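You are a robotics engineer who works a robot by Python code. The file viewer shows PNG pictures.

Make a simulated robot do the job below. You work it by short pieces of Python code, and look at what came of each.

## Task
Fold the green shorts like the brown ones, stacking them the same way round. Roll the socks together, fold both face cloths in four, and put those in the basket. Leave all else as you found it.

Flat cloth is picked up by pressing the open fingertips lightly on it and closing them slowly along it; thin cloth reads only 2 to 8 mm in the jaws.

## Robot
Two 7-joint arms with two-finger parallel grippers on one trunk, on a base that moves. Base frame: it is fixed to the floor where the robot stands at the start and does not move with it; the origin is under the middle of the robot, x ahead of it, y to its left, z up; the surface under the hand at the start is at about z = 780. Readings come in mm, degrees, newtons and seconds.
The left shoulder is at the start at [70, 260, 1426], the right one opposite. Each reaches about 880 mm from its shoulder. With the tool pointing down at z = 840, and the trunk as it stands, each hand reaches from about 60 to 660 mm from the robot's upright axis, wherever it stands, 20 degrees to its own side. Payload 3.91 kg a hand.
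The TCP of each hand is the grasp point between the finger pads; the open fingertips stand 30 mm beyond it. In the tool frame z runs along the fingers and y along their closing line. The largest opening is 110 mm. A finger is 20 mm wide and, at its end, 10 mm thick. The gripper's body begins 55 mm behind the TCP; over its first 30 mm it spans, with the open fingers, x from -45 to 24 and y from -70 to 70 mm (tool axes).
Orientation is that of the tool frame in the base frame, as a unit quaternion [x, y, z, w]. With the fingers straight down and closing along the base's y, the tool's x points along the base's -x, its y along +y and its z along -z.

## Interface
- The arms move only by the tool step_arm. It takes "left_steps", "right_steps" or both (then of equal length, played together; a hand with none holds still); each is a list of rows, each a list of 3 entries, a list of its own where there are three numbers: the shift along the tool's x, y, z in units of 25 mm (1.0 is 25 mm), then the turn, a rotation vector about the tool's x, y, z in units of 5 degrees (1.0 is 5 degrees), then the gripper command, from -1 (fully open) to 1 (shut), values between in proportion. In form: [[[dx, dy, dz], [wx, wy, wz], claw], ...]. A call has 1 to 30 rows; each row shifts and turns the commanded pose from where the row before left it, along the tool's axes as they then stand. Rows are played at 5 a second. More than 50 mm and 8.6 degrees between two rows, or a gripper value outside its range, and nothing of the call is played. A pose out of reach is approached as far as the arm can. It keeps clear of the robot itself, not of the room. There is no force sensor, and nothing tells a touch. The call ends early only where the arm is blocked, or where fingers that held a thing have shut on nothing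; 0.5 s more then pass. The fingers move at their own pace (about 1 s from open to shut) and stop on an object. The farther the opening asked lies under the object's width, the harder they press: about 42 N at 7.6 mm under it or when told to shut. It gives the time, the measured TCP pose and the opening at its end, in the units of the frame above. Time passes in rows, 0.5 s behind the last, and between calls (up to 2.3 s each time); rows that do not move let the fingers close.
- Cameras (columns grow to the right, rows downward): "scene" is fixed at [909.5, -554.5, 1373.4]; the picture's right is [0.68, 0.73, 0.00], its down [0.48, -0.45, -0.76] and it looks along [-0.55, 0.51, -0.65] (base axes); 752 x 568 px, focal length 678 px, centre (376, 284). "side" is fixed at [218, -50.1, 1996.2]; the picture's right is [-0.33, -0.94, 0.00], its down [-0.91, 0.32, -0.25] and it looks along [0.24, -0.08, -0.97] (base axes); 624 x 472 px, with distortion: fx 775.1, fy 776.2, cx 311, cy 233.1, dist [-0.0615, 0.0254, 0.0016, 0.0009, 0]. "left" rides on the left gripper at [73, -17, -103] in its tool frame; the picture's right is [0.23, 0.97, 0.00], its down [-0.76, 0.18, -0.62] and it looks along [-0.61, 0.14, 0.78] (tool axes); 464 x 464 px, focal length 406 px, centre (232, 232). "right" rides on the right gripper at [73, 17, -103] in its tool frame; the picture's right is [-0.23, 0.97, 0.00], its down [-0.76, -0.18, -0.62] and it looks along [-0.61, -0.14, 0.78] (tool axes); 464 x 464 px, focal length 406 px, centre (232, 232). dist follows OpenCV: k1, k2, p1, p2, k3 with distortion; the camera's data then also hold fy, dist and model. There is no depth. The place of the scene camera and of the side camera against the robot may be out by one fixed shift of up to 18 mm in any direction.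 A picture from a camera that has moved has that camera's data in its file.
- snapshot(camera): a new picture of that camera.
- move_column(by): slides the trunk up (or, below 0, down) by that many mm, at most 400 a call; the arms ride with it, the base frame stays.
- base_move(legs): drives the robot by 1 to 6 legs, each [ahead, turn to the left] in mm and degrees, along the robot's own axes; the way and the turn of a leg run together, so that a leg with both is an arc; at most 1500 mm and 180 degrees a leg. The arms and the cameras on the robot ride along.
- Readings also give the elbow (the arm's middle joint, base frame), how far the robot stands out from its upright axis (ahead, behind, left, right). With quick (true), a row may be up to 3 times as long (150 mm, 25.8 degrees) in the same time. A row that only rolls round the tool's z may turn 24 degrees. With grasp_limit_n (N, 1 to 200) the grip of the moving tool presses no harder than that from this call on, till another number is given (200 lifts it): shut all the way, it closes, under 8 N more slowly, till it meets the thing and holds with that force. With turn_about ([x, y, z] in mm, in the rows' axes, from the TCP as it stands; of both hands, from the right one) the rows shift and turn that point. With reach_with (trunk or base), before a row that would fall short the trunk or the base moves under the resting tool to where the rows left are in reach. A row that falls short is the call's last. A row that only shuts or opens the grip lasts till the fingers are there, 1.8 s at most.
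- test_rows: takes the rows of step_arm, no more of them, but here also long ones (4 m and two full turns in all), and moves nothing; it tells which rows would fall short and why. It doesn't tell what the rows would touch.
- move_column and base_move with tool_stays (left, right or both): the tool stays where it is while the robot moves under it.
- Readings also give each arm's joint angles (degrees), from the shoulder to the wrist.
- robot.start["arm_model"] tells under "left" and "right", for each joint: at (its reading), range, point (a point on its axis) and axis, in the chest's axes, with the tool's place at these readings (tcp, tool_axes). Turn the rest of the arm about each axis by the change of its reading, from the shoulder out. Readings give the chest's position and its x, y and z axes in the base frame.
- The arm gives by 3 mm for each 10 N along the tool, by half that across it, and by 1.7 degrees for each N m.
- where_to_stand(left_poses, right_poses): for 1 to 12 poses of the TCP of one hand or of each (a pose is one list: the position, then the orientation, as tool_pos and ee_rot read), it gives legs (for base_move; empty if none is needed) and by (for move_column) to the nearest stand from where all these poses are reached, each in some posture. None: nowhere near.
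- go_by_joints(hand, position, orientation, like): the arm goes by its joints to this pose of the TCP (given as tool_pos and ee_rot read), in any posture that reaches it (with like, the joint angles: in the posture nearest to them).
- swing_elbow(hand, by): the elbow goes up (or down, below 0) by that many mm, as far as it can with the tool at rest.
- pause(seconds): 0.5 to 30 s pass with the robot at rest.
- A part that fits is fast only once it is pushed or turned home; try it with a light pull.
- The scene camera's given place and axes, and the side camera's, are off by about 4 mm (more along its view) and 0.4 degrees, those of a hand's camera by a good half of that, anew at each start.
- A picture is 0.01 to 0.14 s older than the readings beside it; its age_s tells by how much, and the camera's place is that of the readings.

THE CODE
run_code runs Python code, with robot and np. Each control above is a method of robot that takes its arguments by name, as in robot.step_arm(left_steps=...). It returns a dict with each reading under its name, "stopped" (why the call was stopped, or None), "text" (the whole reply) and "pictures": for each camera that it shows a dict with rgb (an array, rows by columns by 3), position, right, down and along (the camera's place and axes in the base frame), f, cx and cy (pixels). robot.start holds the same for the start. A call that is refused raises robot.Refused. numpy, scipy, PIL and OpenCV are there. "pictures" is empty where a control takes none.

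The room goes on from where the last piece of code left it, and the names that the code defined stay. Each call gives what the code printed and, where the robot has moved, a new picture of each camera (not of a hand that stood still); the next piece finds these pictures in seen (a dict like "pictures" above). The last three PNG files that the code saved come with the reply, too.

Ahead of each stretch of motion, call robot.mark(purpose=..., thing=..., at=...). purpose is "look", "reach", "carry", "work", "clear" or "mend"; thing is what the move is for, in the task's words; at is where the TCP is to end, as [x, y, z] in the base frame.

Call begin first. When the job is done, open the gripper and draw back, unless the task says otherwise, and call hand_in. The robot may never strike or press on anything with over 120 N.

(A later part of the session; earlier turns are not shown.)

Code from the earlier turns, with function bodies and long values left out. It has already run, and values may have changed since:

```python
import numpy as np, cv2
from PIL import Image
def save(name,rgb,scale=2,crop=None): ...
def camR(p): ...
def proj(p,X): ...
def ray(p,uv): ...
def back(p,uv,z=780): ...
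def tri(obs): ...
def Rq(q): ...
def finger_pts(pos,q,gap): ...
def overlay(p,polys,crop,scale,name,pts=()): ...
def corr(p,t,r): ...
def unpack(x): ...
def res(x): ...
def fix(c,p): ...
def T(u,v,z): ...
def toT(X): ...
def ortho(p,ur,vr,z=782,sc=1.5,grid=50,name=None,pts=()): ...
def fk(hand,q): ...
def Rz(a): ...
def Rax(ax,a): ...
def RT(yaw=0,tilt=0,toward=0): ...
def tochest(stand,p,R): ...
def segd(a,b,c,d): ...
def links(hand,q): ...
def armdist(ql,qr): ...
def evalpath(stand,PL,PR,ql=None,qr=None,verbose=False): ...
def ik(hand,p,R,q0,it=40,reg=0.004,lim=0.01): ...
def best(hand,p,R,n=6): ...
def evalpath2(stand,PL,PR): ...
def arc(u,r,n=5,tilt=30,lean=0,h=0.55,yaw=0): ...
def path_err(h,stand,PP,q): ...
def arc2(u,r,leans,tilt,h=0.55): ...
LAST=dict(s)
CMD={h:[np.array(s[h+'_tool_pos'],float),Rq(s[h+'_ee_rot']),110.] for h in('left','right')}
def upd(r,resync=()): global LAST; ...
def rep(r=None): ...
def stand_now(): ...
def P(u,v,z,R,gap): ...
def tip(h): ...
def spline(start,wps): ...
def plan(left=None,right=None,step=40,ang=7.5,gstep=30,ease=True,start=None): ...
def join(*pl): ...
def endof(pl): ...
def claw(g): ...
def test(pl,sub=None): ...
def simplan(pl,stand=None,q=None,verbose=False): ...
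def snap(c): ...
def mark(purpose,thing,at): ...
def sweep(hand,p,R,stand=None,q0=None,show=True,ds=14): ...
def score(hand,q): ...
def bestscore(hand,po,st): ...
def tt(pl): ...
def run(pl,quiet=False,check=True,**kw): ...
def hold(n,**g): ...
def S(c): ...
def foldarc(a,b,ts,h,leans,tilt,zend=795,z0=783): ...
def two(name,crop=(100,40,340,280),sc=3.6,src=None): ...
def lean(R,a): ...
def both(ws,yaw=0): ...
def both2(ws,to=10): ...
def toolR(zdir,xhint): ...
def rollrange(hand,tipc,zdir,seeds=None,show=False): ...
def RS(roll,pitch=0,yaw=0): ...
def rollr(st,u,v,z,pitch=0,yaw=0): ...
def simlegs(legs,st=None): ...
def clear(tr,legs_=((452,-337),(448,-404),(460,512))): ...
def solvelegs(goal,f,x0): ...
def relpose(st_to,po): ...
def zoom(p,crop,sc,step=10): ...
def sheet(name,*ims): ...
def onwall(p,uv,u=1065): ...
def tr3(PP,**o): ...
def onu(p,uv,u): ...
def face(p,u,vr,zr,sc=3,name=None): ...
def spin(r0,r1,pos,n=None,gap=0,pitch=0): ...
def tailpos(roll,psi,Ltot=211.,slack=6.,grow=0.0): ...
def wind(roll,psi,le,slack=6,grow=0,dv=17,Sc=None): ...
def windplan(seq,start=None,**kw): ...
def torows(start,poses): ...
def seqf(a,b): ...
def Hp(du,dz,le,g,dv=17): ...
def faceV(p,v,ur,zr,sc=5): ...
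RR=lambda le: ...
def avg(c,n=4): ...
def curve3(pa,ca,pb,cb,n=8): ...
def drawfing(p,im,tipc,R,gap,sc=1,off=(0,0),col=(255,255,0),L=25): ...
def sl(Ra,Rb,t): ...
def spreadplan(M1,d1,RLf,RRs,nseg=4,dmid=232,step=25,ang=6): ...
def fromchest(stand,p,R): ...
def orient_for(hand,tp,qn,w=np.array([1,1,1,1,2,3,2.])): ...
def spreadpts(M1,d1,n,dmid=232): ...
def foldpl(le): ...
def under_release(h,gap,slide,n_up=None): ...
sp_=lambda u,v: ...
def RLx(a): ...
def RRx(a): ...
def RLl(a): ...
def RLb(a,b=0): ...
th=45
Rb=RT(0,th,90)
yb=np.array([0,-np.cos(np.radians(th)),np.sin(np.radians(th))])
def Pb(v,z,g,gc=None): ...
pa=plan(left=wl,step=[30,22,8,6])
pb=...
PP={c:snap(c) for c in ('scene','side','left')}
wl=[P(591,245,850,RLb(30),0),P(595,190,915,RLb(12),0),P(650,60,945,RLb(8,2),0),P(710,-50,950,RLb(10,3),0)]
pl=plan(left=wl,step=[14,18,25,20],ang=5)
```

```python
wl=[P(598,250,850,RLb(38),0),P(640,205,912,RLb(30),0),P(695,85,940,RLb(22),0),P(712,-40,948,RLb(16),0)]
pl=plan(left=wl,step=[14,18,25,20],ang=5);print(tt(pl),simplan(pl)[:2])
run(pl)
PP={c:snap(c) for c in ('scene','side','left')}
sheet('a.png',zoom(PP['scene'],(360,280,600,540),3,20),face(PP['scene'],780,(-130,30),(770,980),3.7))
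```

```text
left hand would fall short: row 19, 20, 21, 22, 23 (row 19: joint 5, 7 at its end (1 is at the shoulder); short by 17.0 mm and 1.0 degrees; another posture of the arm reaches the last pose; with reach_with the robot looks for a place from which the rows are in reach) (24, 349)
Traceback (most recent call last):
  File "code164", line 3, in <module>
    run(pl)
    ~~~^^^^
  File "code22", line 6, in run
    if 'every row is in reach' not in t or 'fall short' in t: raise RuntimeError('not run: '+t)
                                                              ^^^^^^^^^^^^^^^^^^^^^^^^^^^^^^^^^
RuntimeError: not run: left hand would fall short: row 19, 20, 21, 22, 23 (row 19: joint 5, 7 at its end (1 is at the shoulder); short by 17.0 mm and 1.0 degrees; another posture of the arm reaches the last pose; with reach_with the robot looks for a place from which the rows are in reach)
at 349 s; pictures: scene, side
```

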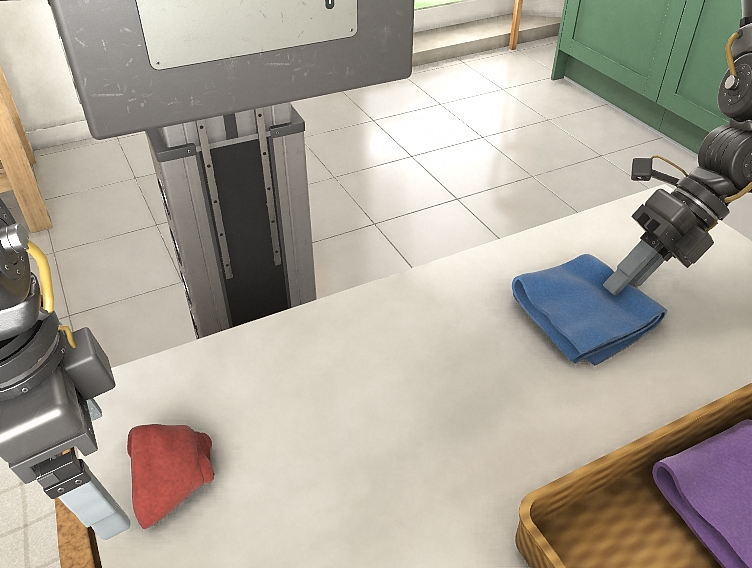

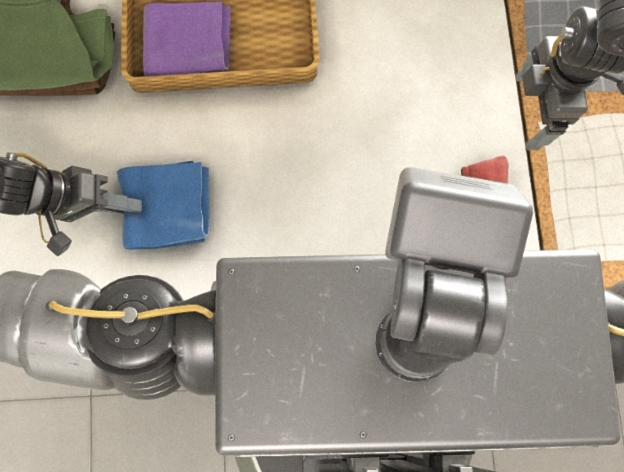

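```python
def RLy(y,a): return Rz(y)@RLb(a)
wl=[P(598,250,850,RLb(38),0),P(640,205,915,RLy(-4,30),0),P(695,90,950,RLy(-16,22),0),P(745,-40,965,RLy(-26,16),0)]
pl=plan(left=wl,step=[14,18,25,20],ang=5)
wl2=[P(825,-78,958,RLy(-14,14),0),P(880,-62,942,RLy(-2,16),0),P(880,-15,935,RLb(22),0),P(880,25,910,RLb(28),0),P(880,58,874,RLb(34),0),P(880,84,838,RLb(36),0),P(880,101,806,RLb(33),0)]
p2=plan(left=wl2,step=[20,16,14,13,13,11,8],ang=5,start=endof(pl))
print(tt(pl),tt(join(pl,p2)),simplan(join(pl,p2))[:2])
run(pl)
PP={c:snap(c) for c in ('scene','side','left')}
sheet('a.png',zoom(PP['scene'],(380,300,640,568),3,20),zoom(PP['side'],(250,0,400,150),5,20))
```

```text
every row is in reach every row is in reach (0, 332)
left tip(u,v,z) [745.1 -39.9 964.5] err [ 0.1  0.1 -0.5] angerr 0.1 gap 11.3 q [ 104.   18. -105.   99.  -63.   19.  151.] elbow [ 689.  251. 1295.]
right tip(u,v,z) [ 663.7 -333.3  919.7] err [ 0.2  0.2 -0.2] angerr 0.0 gap 99.6 q [  98.   44. -103.  126.  -72.    2.   79.] elbow [ 583. -593. 1252.]
t 354.7 stand [244. -74.] -2.3 chest z 1215.3 stopped None
at 355 s; pictures: scene, left, side, a.png
```

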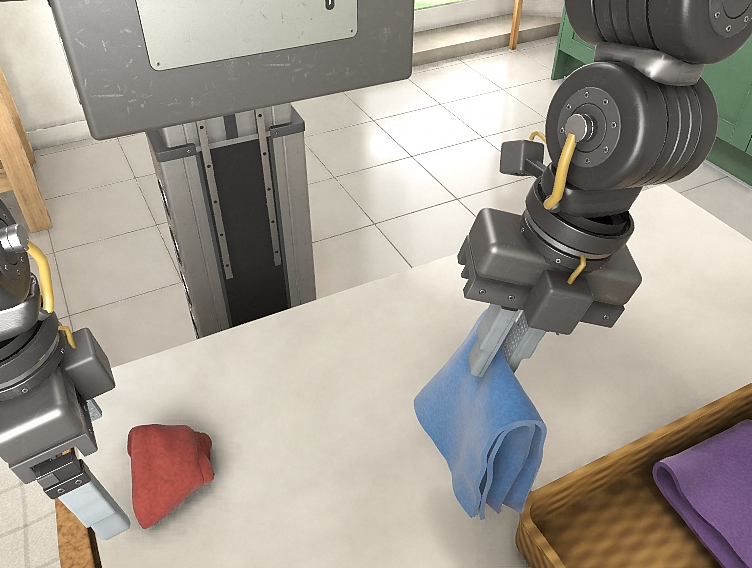

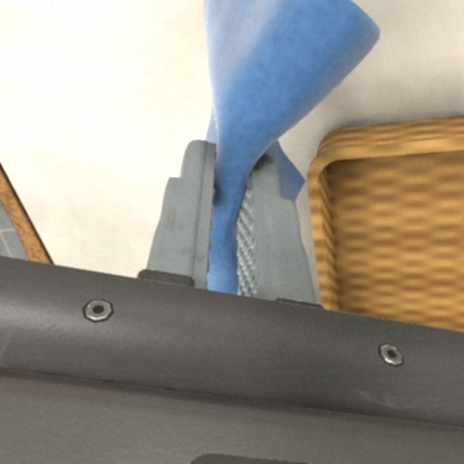

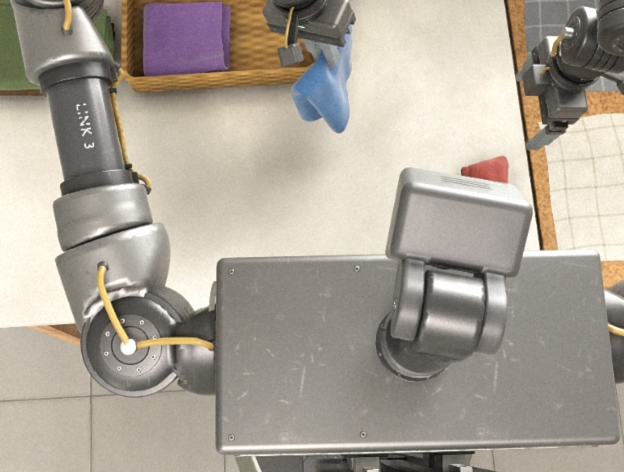

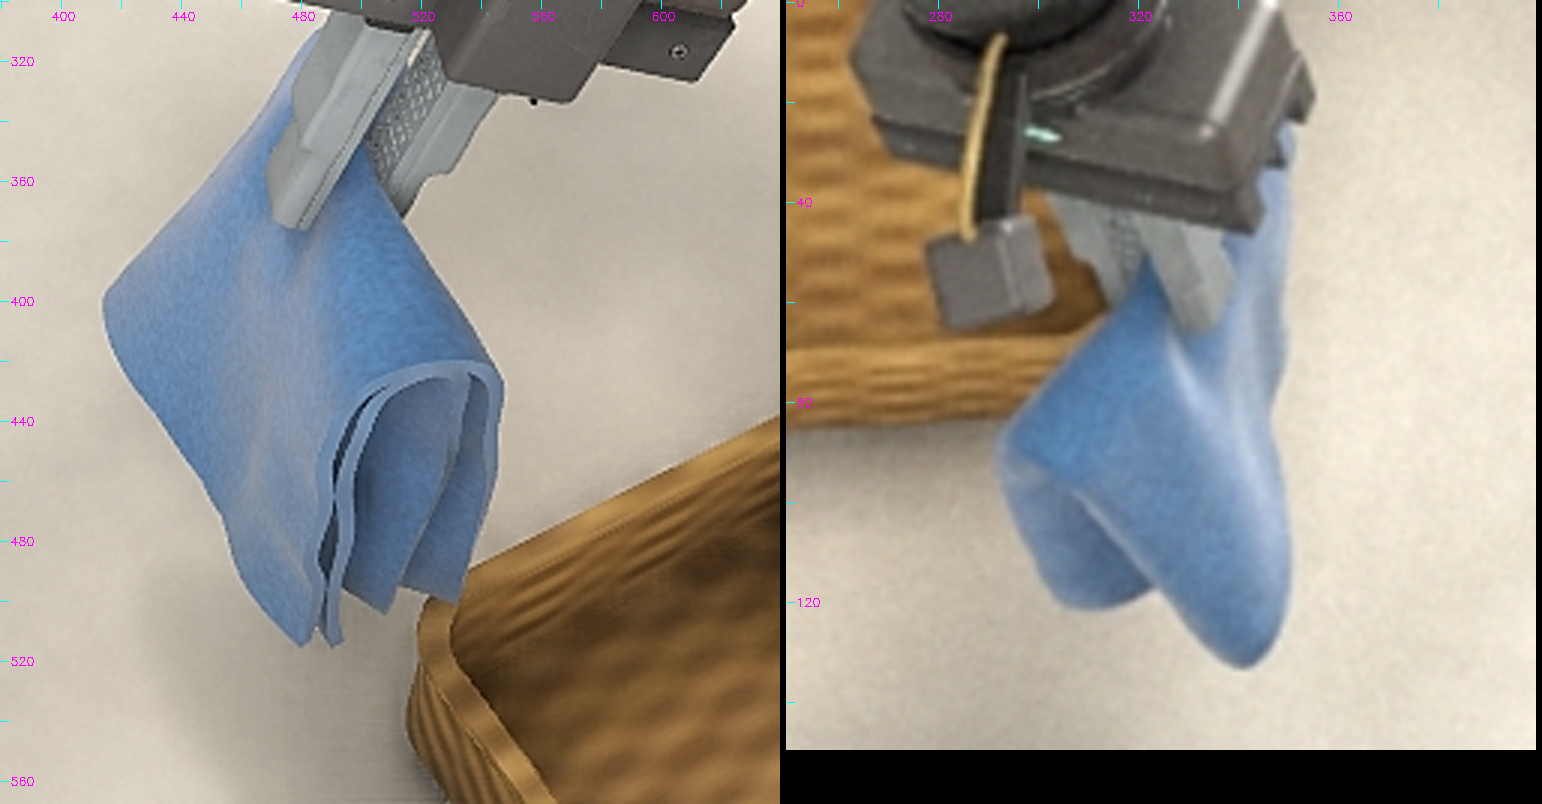

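```python
wl2=[P(822,-78,955,RLy(-14,14),0),P(880,-70,933,RLy(-2,15),0),P(880,-18,926,RLb(22),0),P(880,25,903,RLb(29),0),P(880,58,870,RLb(35),0),P(880,84,836,RLb(37),0),P(880,98,806,RLb(33),0)]
p2=plan(left=wl2,step=[20,15,13,12,12,10,7],ang=5);run(p2)
PP={c:snap(c) for c in ('scene','side','left')}
sheet('a.png',zoom(PP['scene'],(500,360,752,568),3,20),zoom(PP['side'],(160,0,340,110),5,20))
```

```text
left tip(u,v,z) [880.2  98.5 805.9] err [ 0.2  0.5 -0.2] angerr 0.3 gap 11.3 q [  82.   31. -110.   65.  -42.   28.  135.] elbow [ 666.  337. 1157.]
right tip(u,v,z) [ 663.6 -333.3  919.7] err [ 0.1  0.1 -0.2] angerr 0.0 gap 99.6 q [  98.   44. -103.  126.  -72.    2.   79.] elbow [ 583. -593. 1252.]
t 363.8 stand [244. -74.] -2.3 chest z 1215.3 stopped None
at 364 s; pictures: scene, left, side, a.png
```

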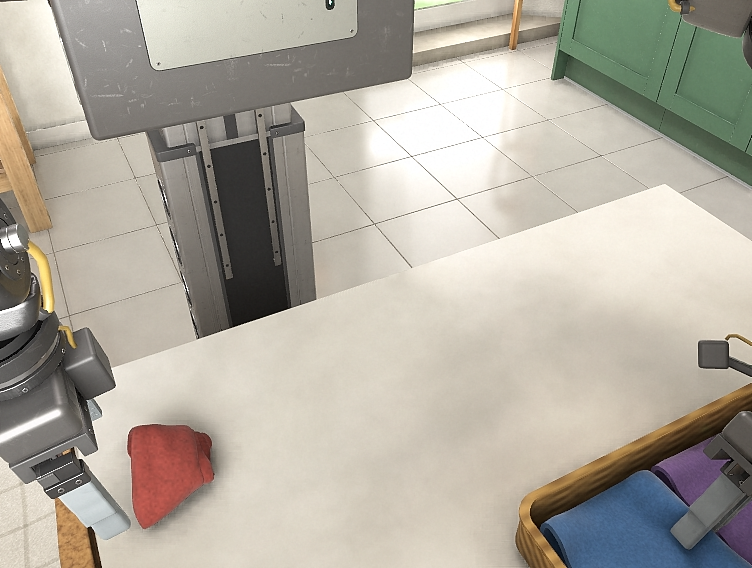

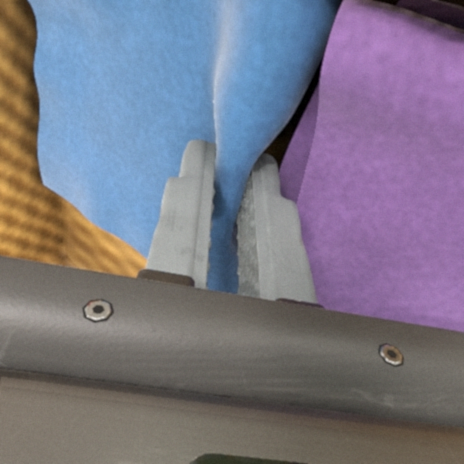

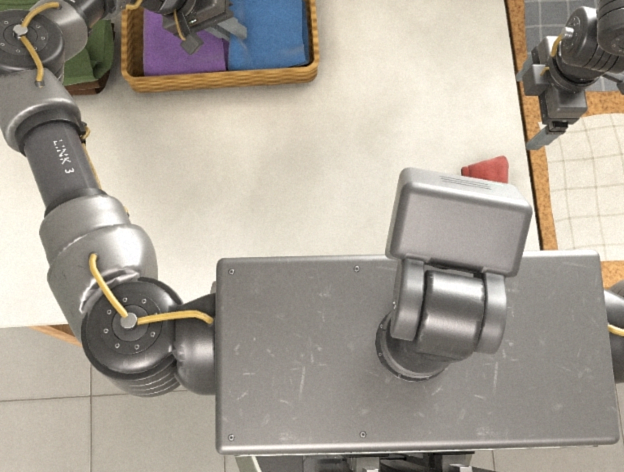

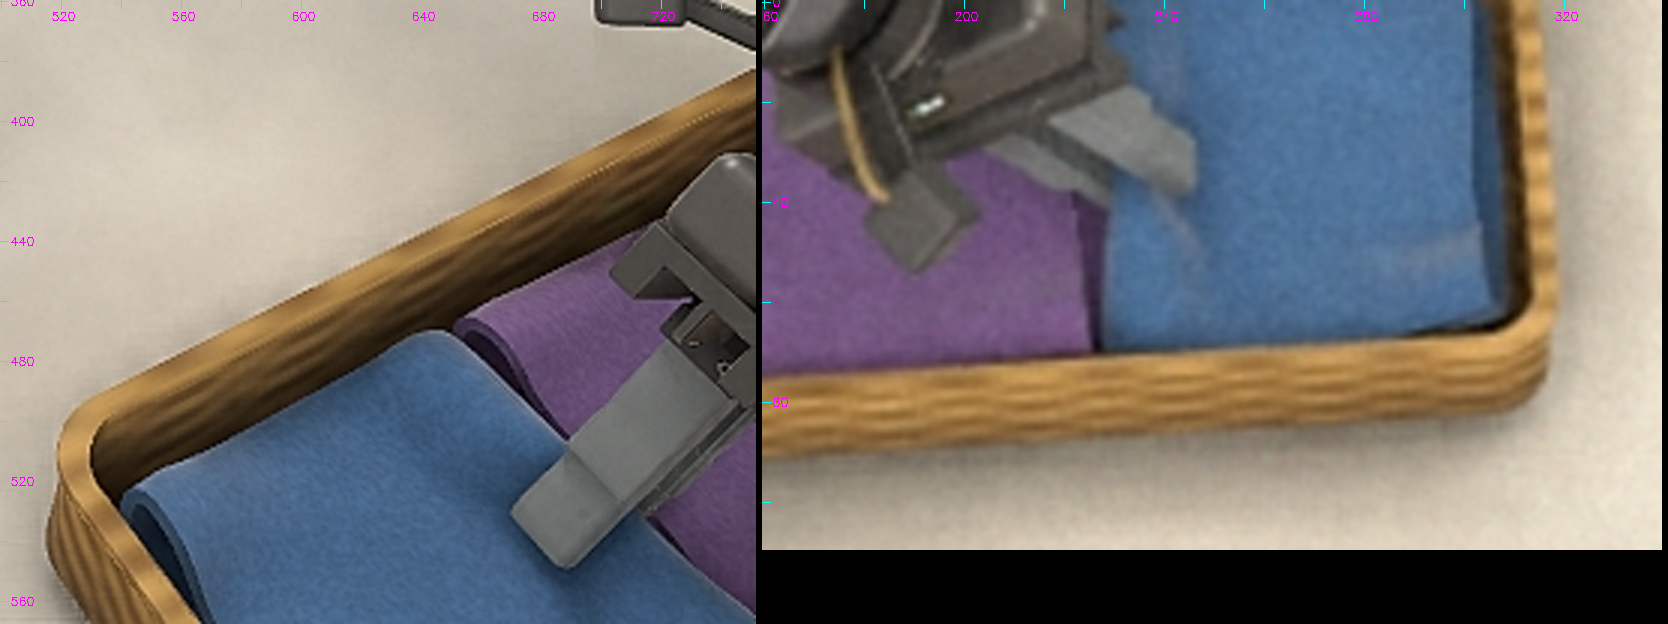

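```python
R_=CMD['left'][1];y=toT(R_[:,1]);y=y*np.sign(y[2]);t_=tip('left')+y*8.5
l1=P(*t_,R_,28);l2=P(*(t_+[0,9,10]),R_,28);l3=P(*(t_+[0,30,26]),RLb(30),30);l4=P(865,190,905,RLy(-12,16),80);l5=P(850,215,950,RLy(-18,10),108)
pl=plan(left=[l1,l2,l3,l4,l5],step=[4,5,10,25,22],gstep=[8,8,30,30,30],ang=5,start={'left':(CMD['left'][0],R_,11)},ease=False)
mark('clear','blue face cloth',l5[0]);run(pl)
PP={c:snap(c) for c in ('scene','side','left','right')}
LP=PP['left'];sheet('a.png',ortho(PP['left'],(780,1060),(-60,310),z=802,sc=2.6,grid=20))
sheet('b.png',ortho(PP['scene'],(520,680),(-370,-220),z=800,sc=4.5,grid=20),ortho(PP['right'],(520,680),(-370,-220),z=800,sc=4.5,grid=20))
```

```text
left tip(u,v,z) [848.8 215.3 950.2] err [-1.2  0.2  0.2] angerr 0.3 gap 108.0 q [ 109.   34. -124.   80.  -65.   28.  121.] elbow [ 647.  360. 1303.]
right tip(u,v,z) [ 663.3 -333.4  919.8] err [-0.2  0.  -0.1] angerr 0.0 gap 99.6 q [  99.   44. -103.  126.  -73.    2.   79.] elbow [ 583. -593. 1251.]
t 367.3 stand [244. -74.] -2.3 chest z 1213.9 stopped None
at 367 s; pictures: scene, left, side, a.png, b.png
```

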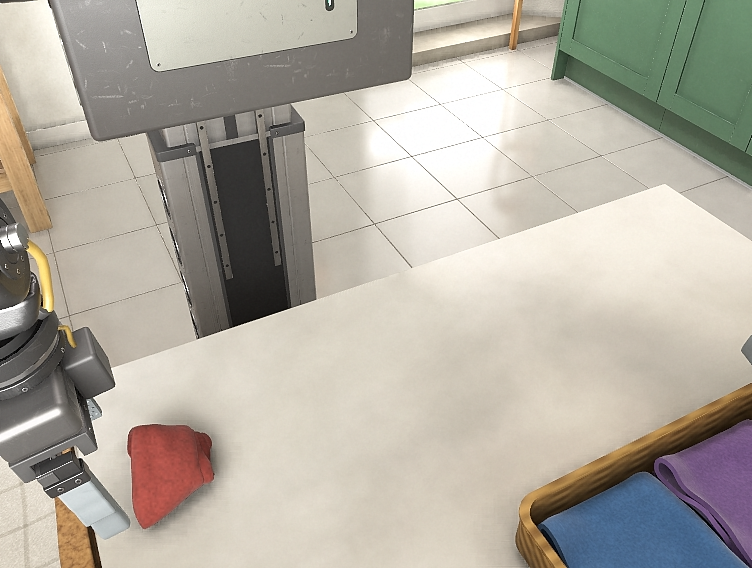

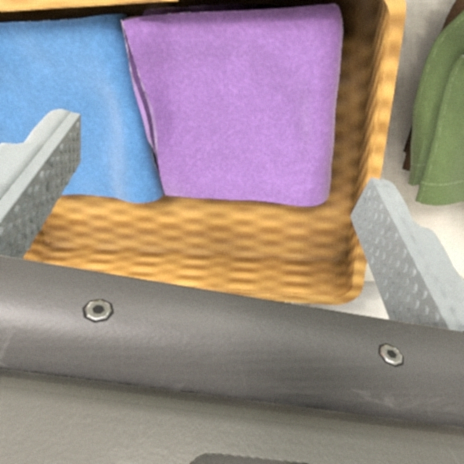

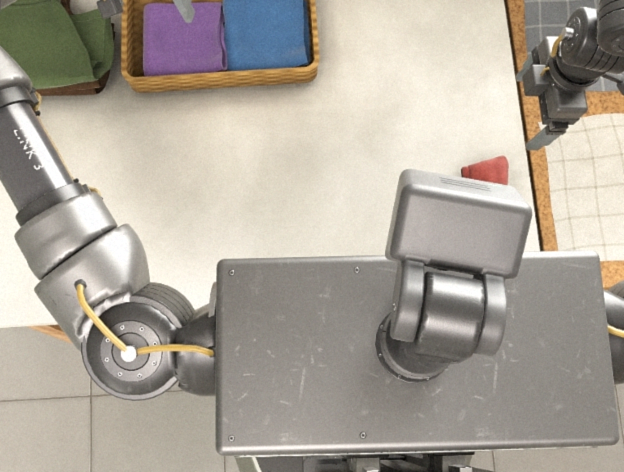

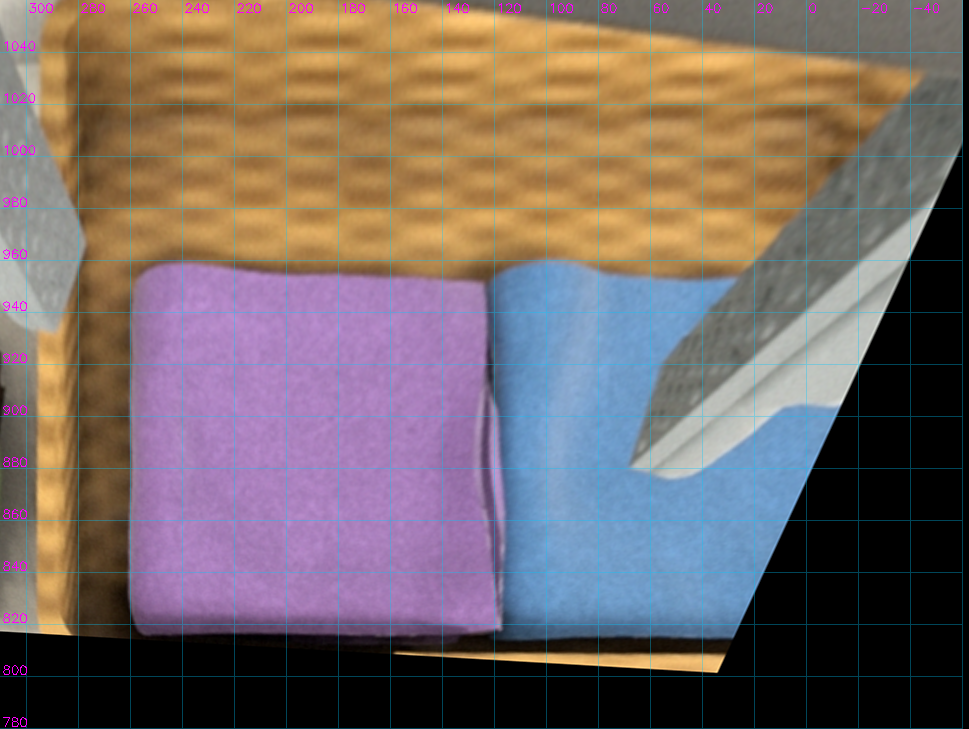

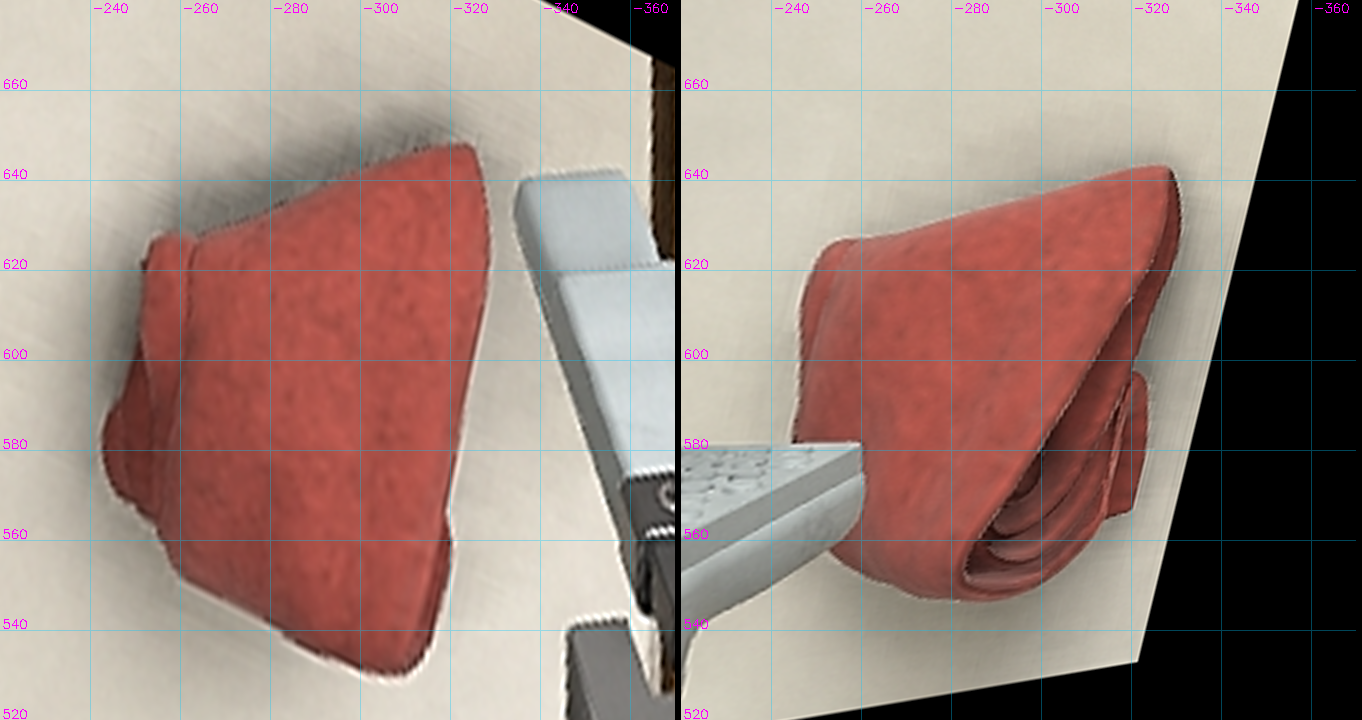

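```python
pj=lambda c,u,v:tuple(proj(PP[c],T(u,v,800)))
for n_,(a_,b_) in dict(heel=((647,-322),(642,-327)),top=((531,-309),(550,-283)),farleft=((626,-255),(625,-251))).items():
    print(n_,tr3(PP,scene=pj('scene',*a_),right=pj('right',*b_)))
print('cuff',toT(back(PP['right'],np.array(pj('right',566,-320)),783)).round(),toT(back(PP['right'],np.array(pj('right',597,-321)),783)).round())
Image.fromarray(zoom(PP['right'],(250,0,450,160),6)).save('a.png')
for yw,le,pos in ((18,35,(988,28,806)),(25,35,(988,28,806)),(18,30,(988,28,806)),(25,25,(988,28,806))):
    po=P(*pos,Rz(yw)@lean(RT(90),le),0);q,e,a,_=ik('right',*tochest(stand_now(),*po[:2]),[60,10,-90,50,-50,-20,40]);print(yw,le,round(e,1),q.round())
for po in (P(590,-285,790,RT(-90,10,90),0),P(988,150,806,lean(RT(-90),12),0)):
    q,e,a,_=ik('left',*tochest(stand_now(),*po[:2]),[70,10,-90,70,-50,-20,60]);print(round(e,1),q.round())
```

```text
heel (array([ 642., -323.,  791.]), [0.6, 1.0])
top (array([ 566., -307.,  841.]), [0.2, 0.3])
farleft (array([ 626., -254.,  802.]), [1.7, 2.1])
cuff [ 560. -313.  783.] [ 594. -314.  783.]
18 35 8.1 [ 61. -21. -47.  23. -20. -46. -40.]
25 35 5.6 [ 61. -21. -41.  21. -21. -43. -51.]
18 30 18.8 [ 61. -21. -42.  24. -23. -50. -43.]
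25 25 28.4 [ 62. -21. -33.  22. -26. -53. -54.]
3.2 [ 66. -21. -90.  76. -81. -25.  95.]
0.1 [  83.    8. -113.   28.  -61.   12.   29.]
at 367 s; pictures: a.png
```

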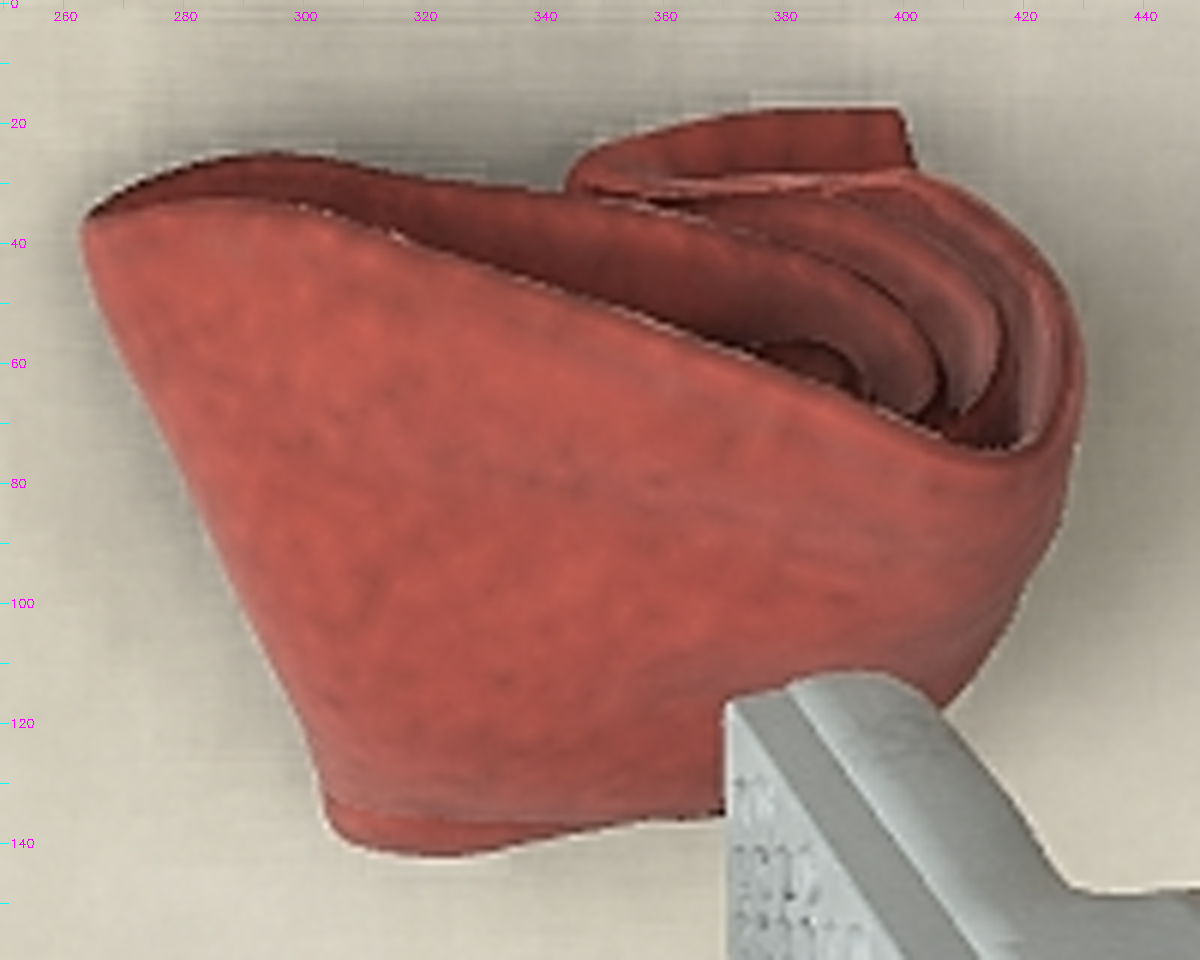

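```python
le=28;Rs=lean(RT(90),le);nn=np.array([np.cos(np.radians(le)),0,np.sin(np.radians(le))]);ff=np.array([np.sin(np.radians(le)),0,-np.cos(np.radians(le))])
cc=np.array([580,-283,810.])
def Ps(n_,s_,g): return P(*(cc+nn*n_+ff*s_),Rs,g)
for n_,s_,g in ((4,7,82),(3,17,32)):
    t_=cc+nn*n_+ff*s_;print(t_.round(1),'low corner z',(t_-nn*(g/2+10))[2].round(1))
wr=[P(590,-295,885,lean(RT(90),20),92),Ps(4,-35,86),Ps(4,5,82)]
pa=plan(right=wr,step=[25,18,12]);pb=join(plan(right=[Ps(3,16,32)],gstep=11,ease=False,start=endof(pa)),{'right':[Ps(3,16,32)]})
print(tt(join(pa,pb)))
mark('reach','socks',wr[-1][0]);run(pa)
PP={c:snap(c) for c in ('scene','right')}
sheet('a.png',zoom(PP['scene'],(60,360,260,560),3.5,20),cv2.resize(PP['right']['rgb'],None,fx=1.5,fy=1.5))
```

```text
[ 586.8 -283.   805.7] low corner z 781.8
[ 590.6 -283.   796.4] low corner z 784.2
right hand would fall short: row 4, 5, 6, 7, 8 (row 4: joint 4 at its end (1 is at the shoulder); short by 21.0 mm and 5.0 degrees; another posture of the arm reaches the last pose; with reach_with the robot looks for a place from which the rows are in reach)
Traceback (most recent call last):
  File "code169", line 9, in <module>
    mark('reach','socks',wr[-1][0]);run(pa)
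                                    ~~~^^^^
  File "code22", line 6, in run
    if 'every row is in reach' not in t or 'fall short' in t: raise RuntimeError('not run: '+t)
                                                              ^^^^^^^^^^^^^^^^^^^^^^^^^^^^^^^^^
RuntimeError: not run: right hand would fall short: row 4, 5, 6, 7, 8 (row 4: joint 4 at its end (1 is at the shoulder); short by 21.0 mm and 5.0 degrees; another posture of the arm reaches the last pose; with reach_with the robot looks for a place from which the rows are in reach)
at 367 s; pictures: scene, side
```

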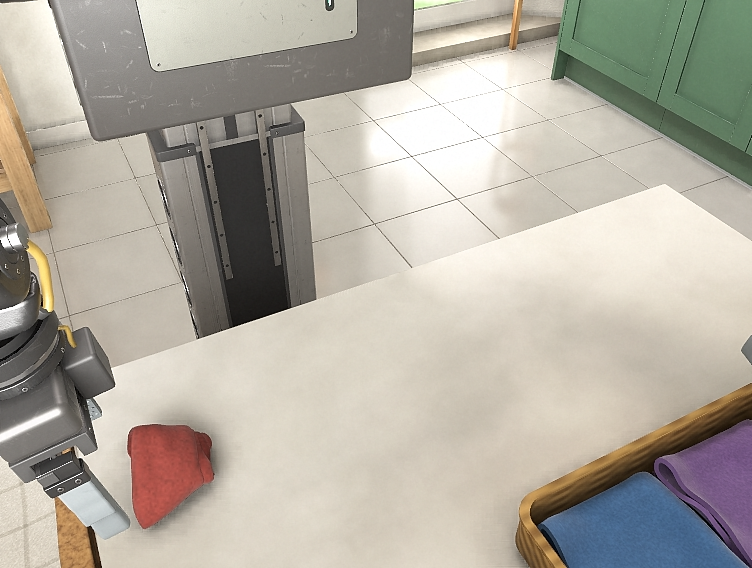

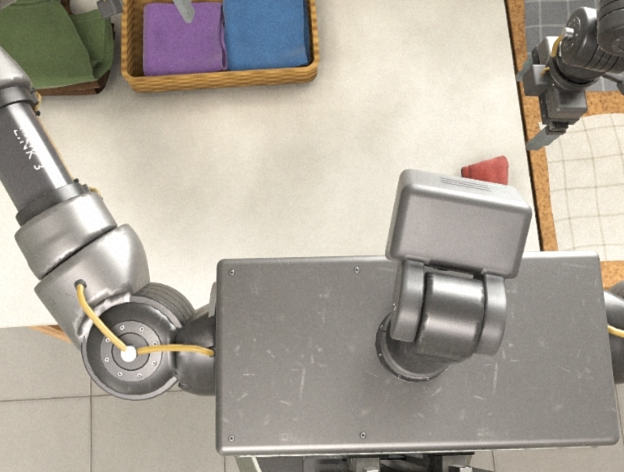

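```python
wr=[P(600,-292,870,lean(RT(90),18),92),Ps(4,-30,86),Ps(4,5,82)]
pa=plan(right=wr,step=[25,18,12])
for dz in (90,120,150):
    s2=list(stand_now());s2[3]+=dz
    q0_=ik('right',*tochest(s2,*CMD['right'][:2]),LAST['right_joint angles'])[0]
    sp=simplan(pa,s2,{'left':LAST['left_joint angles'],'right':q0_});o=[sp[0],sp[2]['right'].round()]
    for hd in (18,24):
        s3=list(s2);c0_=np.array([244,-74]);s3[0],s3[1]=c0_+70*np.array([np.cos(np.radians(hd)),np.sin(np.radians(hd))]);s3[2]=hd
        po=P(990,25,806,Rz(5)@Rs,0);q,e,a,_=ik('right',*tochest(s3,*po[:2]),[60,10,-90,50,-50,-20,40]);o+=[hd,round(e,1),q.round()[[1,3]]]
    print(dz,o)
print(stand_now())
```

```text
90 [10, array([  74.,    2., -145.,  129.,  -82.,  -68.,  143.]), 18, np.float64(0.0), array([11., 61.]), 24, np.float64(0.0), array([21., 70.])]
120 [4, array([  65.,   18., -130.,  123.,  -73.,  -72.,  109.]), 18, np.float64(0.0), array([10., 56.]), 24, np.float64(0.0), array([20., 65.])]
150 [0, array([  59.,   29., -126.,  118.,  -33.,  -74.,   62.]), 18, np.float64(0.0), array([ 8., 50.]), 24, np.float64(0.0), array([18., 60.])]
(np.float64(243.71616885564183), np.float64(-76.37328746576435), np.float64(-2.299999999999999), np.float64(1213.9))
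at 367 s; pictures: none, as the robot has not moved
```

```python
for dz in (130,150,170):
    o=[]
    for hd,du,dv in ((18,0,0),(25,0,0),(20,35,6),(25,45,10)):
        s3=list(stand_now());s3[3]+=dz;s3[2]=hd;s3[0]+=du;s3[1]+=dv
        po=P(990,25,806,Rz(5)@Rs,0);q,e,a,_=ik('right',*tochest(s3,*po[:2]),[60,10,-90,50,-50,-20,40]);o+=[(hd,du,float(round(e,1)),q.round()[[1,3]].tolist())]
    print(dz,o)
print(np.hypot(452-244-35,-337+76-6),np.hypot(452-244-45,-337+76-10))
```

```text
130 [(18, 0, 0.2, [-4.0, 19.0]), (25, 0, 0.0, [10.0, 38.0]), (20, 35, 0.0, [6.0, 42.0]), (25, 45, 0.0, [16.0, 56.0])]
150 [(18, 0, 2.0, [-9.0, 12.0]), (25, 0, 0.0, [7.0, 31.0]), (20, 35, 0.0, [4.0, 37.0]), (25, 45, 0.0, [15.0, 52.0])]
170 [(18, 0, 11.4, [-10.0, 11.0]), (25, 0, 0.1, [4.0, 22.0]), (20, 35, 0.0, [1.0, 29.0]), (25, 45, 0.0, [13.0, 47.0])]
318.14776441144454 316.24357700987383
at 367 s; pictures: none, as the robot has not moved
```

```python
mark('reach','socks',wr[-1][0])
r=robot.move_column(by=155,tool_stays='right');upd(r,['left','right'])
pa=plan(right=wr,step=[25,18,12]);print(tt(pa));run(pa)
PP={c:snap(c) for c in ('scene','right')}
sheet('a.png',zoom(PP['scene'],(60,360,260,560),3.5,20),cv2.resize(PP['right']['rgb'],None,fx=1.5,fy=1.5))
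```

```text
every row is in reach
left tip(u,v,z) [ 849.4  214.7 1105.3] err [ 0.2 -1.   1.4] angerr 0.1 gap 108.0 q [ 109.   34. -125.   80.  -64.   29.  121.] elbow [ 647.  358. 1462.]
right tip(u,v,z) [ 585.2 -284.1  808.4] err [-0.6 -1.   0.9] angerr 0.2 gap 82.6 q [  67.   17. -142.  117.  -39.  -72.   86.] elbow [ 628. -447. 1205.]
t 372.8 stand [244. -74.] -2.3 chest z 1370.3 stopped None
at 373 s; pictures: scene, right, left, side, a.png
```

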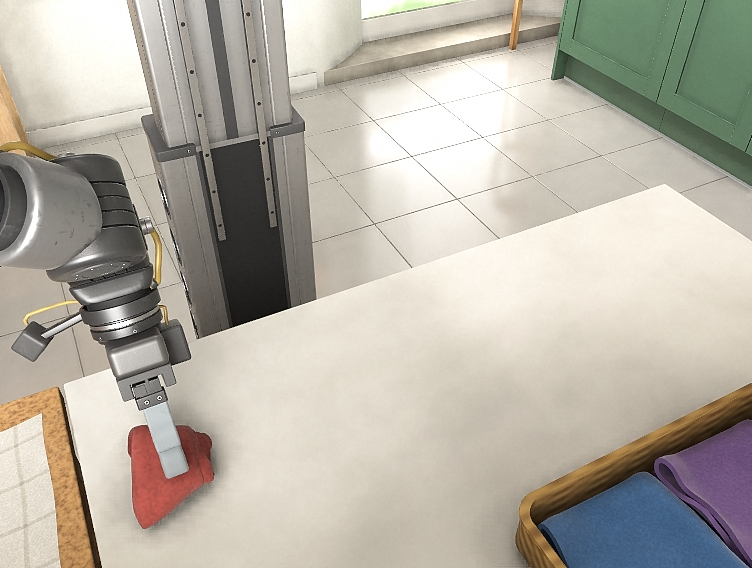

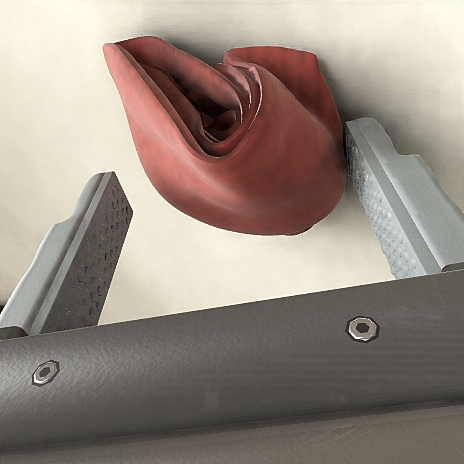

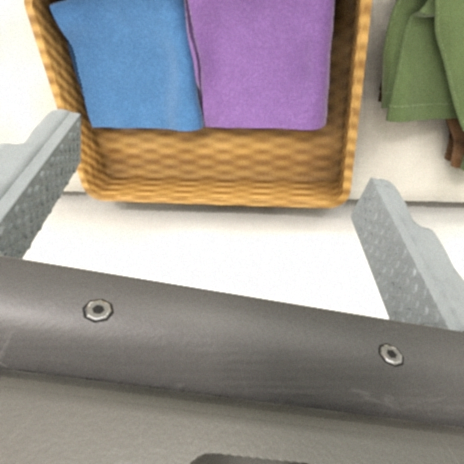

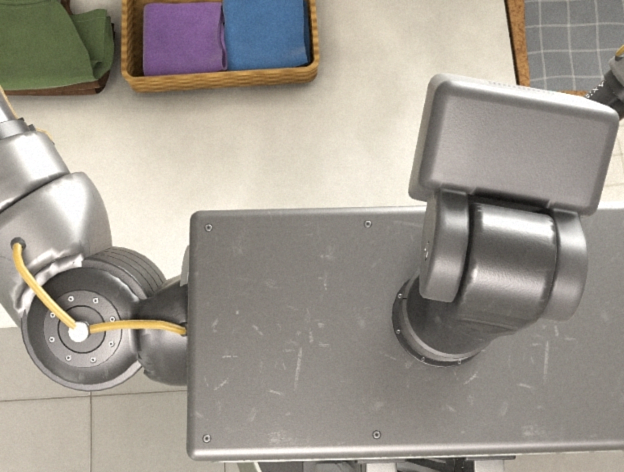

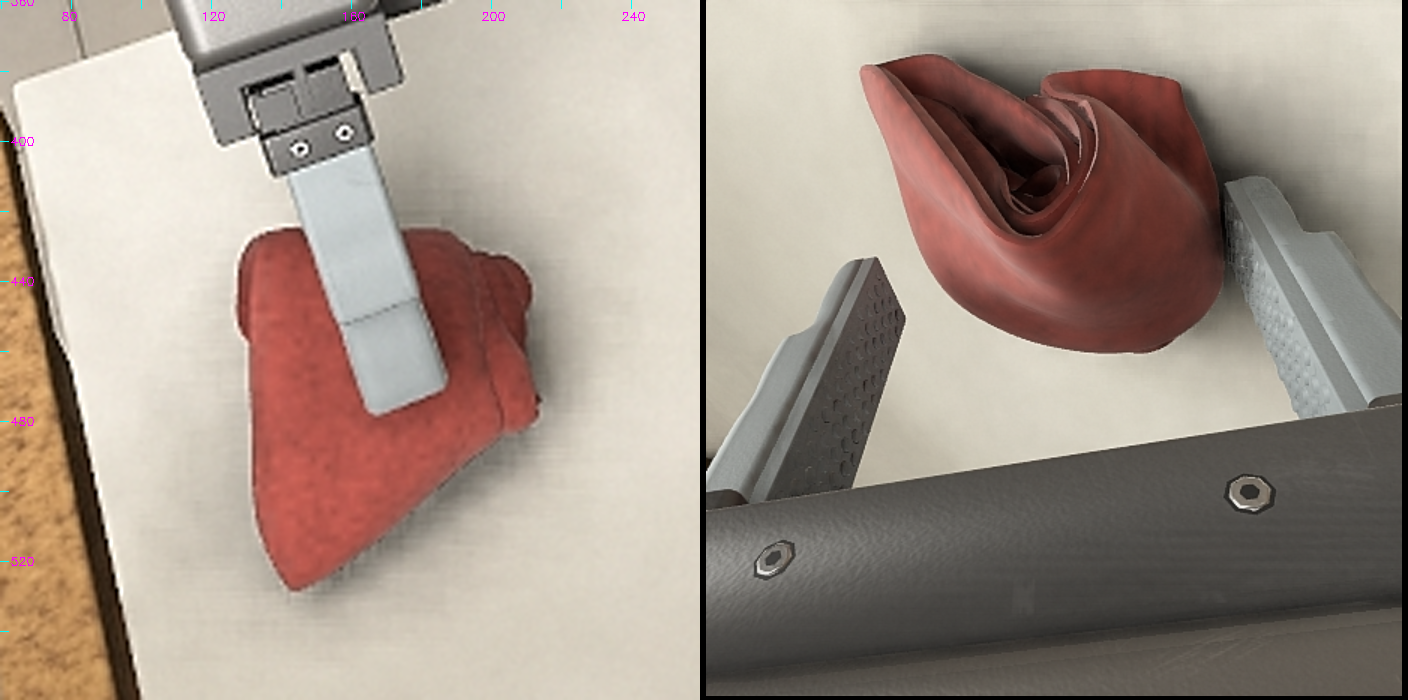

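```python
pb=join(plan(right=[Ps(3,12,56),Ps(1,18,28)],gstep=10,ease=False),{'right':[Ps(1,18,28)]})
run(pb)
t_=tip('right');print(t_)
mark('carry','socks',P(985,25,806,Rs,0)[0])
run(plan(right=[P(t_[0]+8,t_[1]+3,t_[2]+45,Rs,28)],step=10))
PP={c:snap(c) for c in ('scene','right')}
sheet('a.png',zoom(PP['scene'],(60,360,260,560),3.5,20),cv2.resize(PP['right']['rgb'],None,fx=1.5,fy=1.5))
```

```text
left tip(u,v,z) [ 849.7  215.6 1104.9] err [ 0.4 -0.1  1. ] angerr 0.0 gap 108.0 q [ 109.   34. -125.   80.  -64.   28.  121.] elbow [ 647.  358. 1462.]
right tip(u,v,z) [ 589.4 -283.3  796.1] err [ 0.  -0.3  1.5] angerr 0.1 gap 26.9 q [  65.   21. -140.  115.  -27.  -71.   70.] elbow [ 613. -470. 1195.]
t 374.8 stand [244. -74.] -2.3 chest z 1370.8 stopped None
[ 589.33343572 -283.          794.57641489]
left tip(u,v,z) [ 850.   215.8 1104.7] err [0.7 0.1 0.8] angerr 0.0 gap 108.0 q [ 109.   34. -125.   80.  -64.   29.  121.] elbow [ 647.  358. 1462.]
right tip(u,v,z) [ 597.7 -279.7  840.9] err [0.4 0.2 1.3] angerr 0.1 gap 26.9 q [  54.   30. -109.  121.  -67.  -74.   82.] elbow [ 565. -514. 1158.]
t 376.7 stand [244. -74.] -2.3 chest z 1370.2 stopped None
at 377 s; pictures: scene, right, side, a.png
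```

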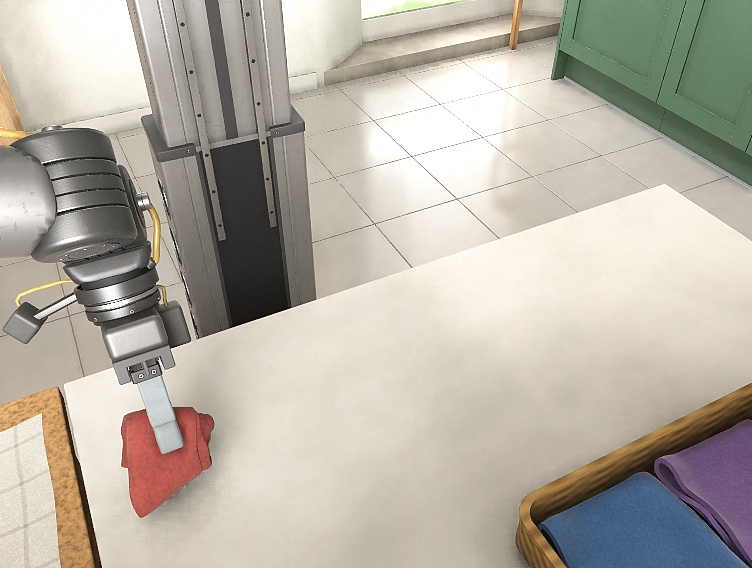

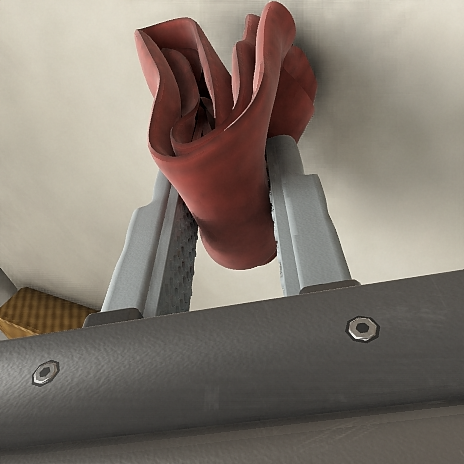

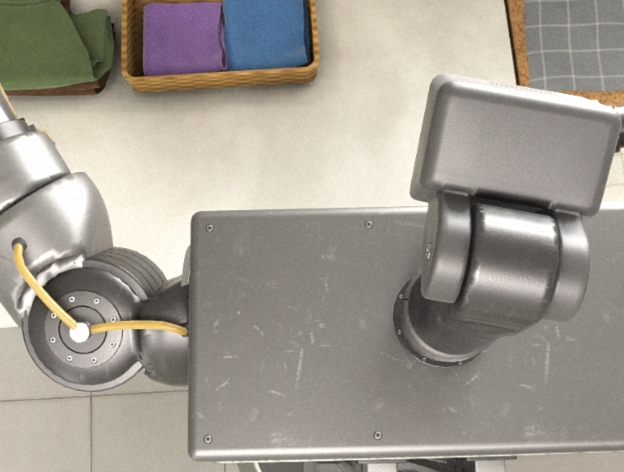

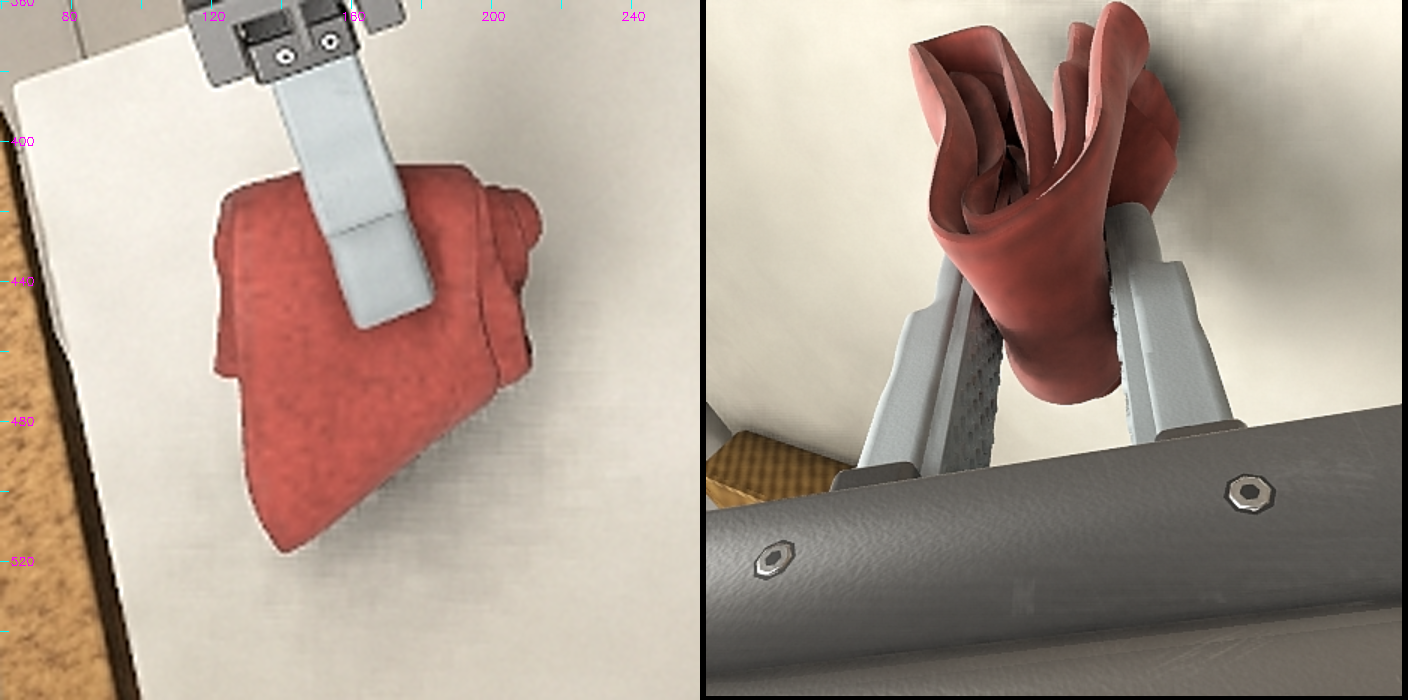

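```python
pl=plan(right=[P(700,-215,895,Rz(-14)@Rs,24)],step=22);print(tt(pl));run(pl,quiet=True)
r=robot.base_move(legs=[[25,28]]);upd(r,['left','right']);rep()
RB=lambda a: Rz(6)@lean(RT(90),a)
ph=plan(right=[P(900,30,895,RB(32),24),P(985,42,852,RB(36),24)],step=[25,15])
pd=plan(right=[P(992,42,824,RB(38),24),P(979,41,806,RB(38),24)],step=[8,5],start=endof(ph))
print(tt(join(ph,pd)),simplan(join(ph,pd))[:2]);run(ph)
PP={c:snap(c) for c in ('scene','side','left','right')}
Image.fromarray(cv2.resize(PP['right']['rgb'],None,fx=2,fy=2,interpolation=cv2.INTER_CUBIC)).save('a.png')
```

```text
every row is in reach
left tip(u,v,z) [ 690.6  449.8 1104.7] err [0. 0. 0.] angerr 0.0 gap 108.0 q [ 109.   34. -125.   80.  -64.   28.  121.] elbow [ 447.  493. 1462.]
right tip(u,v,z) [738.4  -3.8 896.2] err [0. 0. 0.] angerr 0.0 gap 24.5 q [  80.    4. -126.  110.  -74.  -46.  124.] elbow [ 773. -141. 1286.]
t 388.0 stand [263. -74.] 22.8 chest z 1370.2 stopped stopped in leg 1: the robot was blocked (the scanner: something stands in the base's way); the commanded pose is now the measured one
every row is in reach (0, 459)
left tip(u,v,z) [ 690.6  449.7 1104.9] err [-0.1 -0.1  0.2] angerr 0.0 gap 108.0 q [ 109.   34. -125.   80.  -64.   28.  121.] elbow [ 447.  493. 1462.]
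right tip(u,v,z) [984.8  41.4 851.8] err [-0.2 -0.6 -0.2] angerr 0.1 gap 24.5 q [  73.    6. -123.   54.  -40.  -29.   70.] elbow [ 767. -156. 1245.]
t 391.9 stand [263. -74.] 22.8 chest z 1369.9 stopped None
at 393 s; pictures: scene, right, left, side, a.png
```

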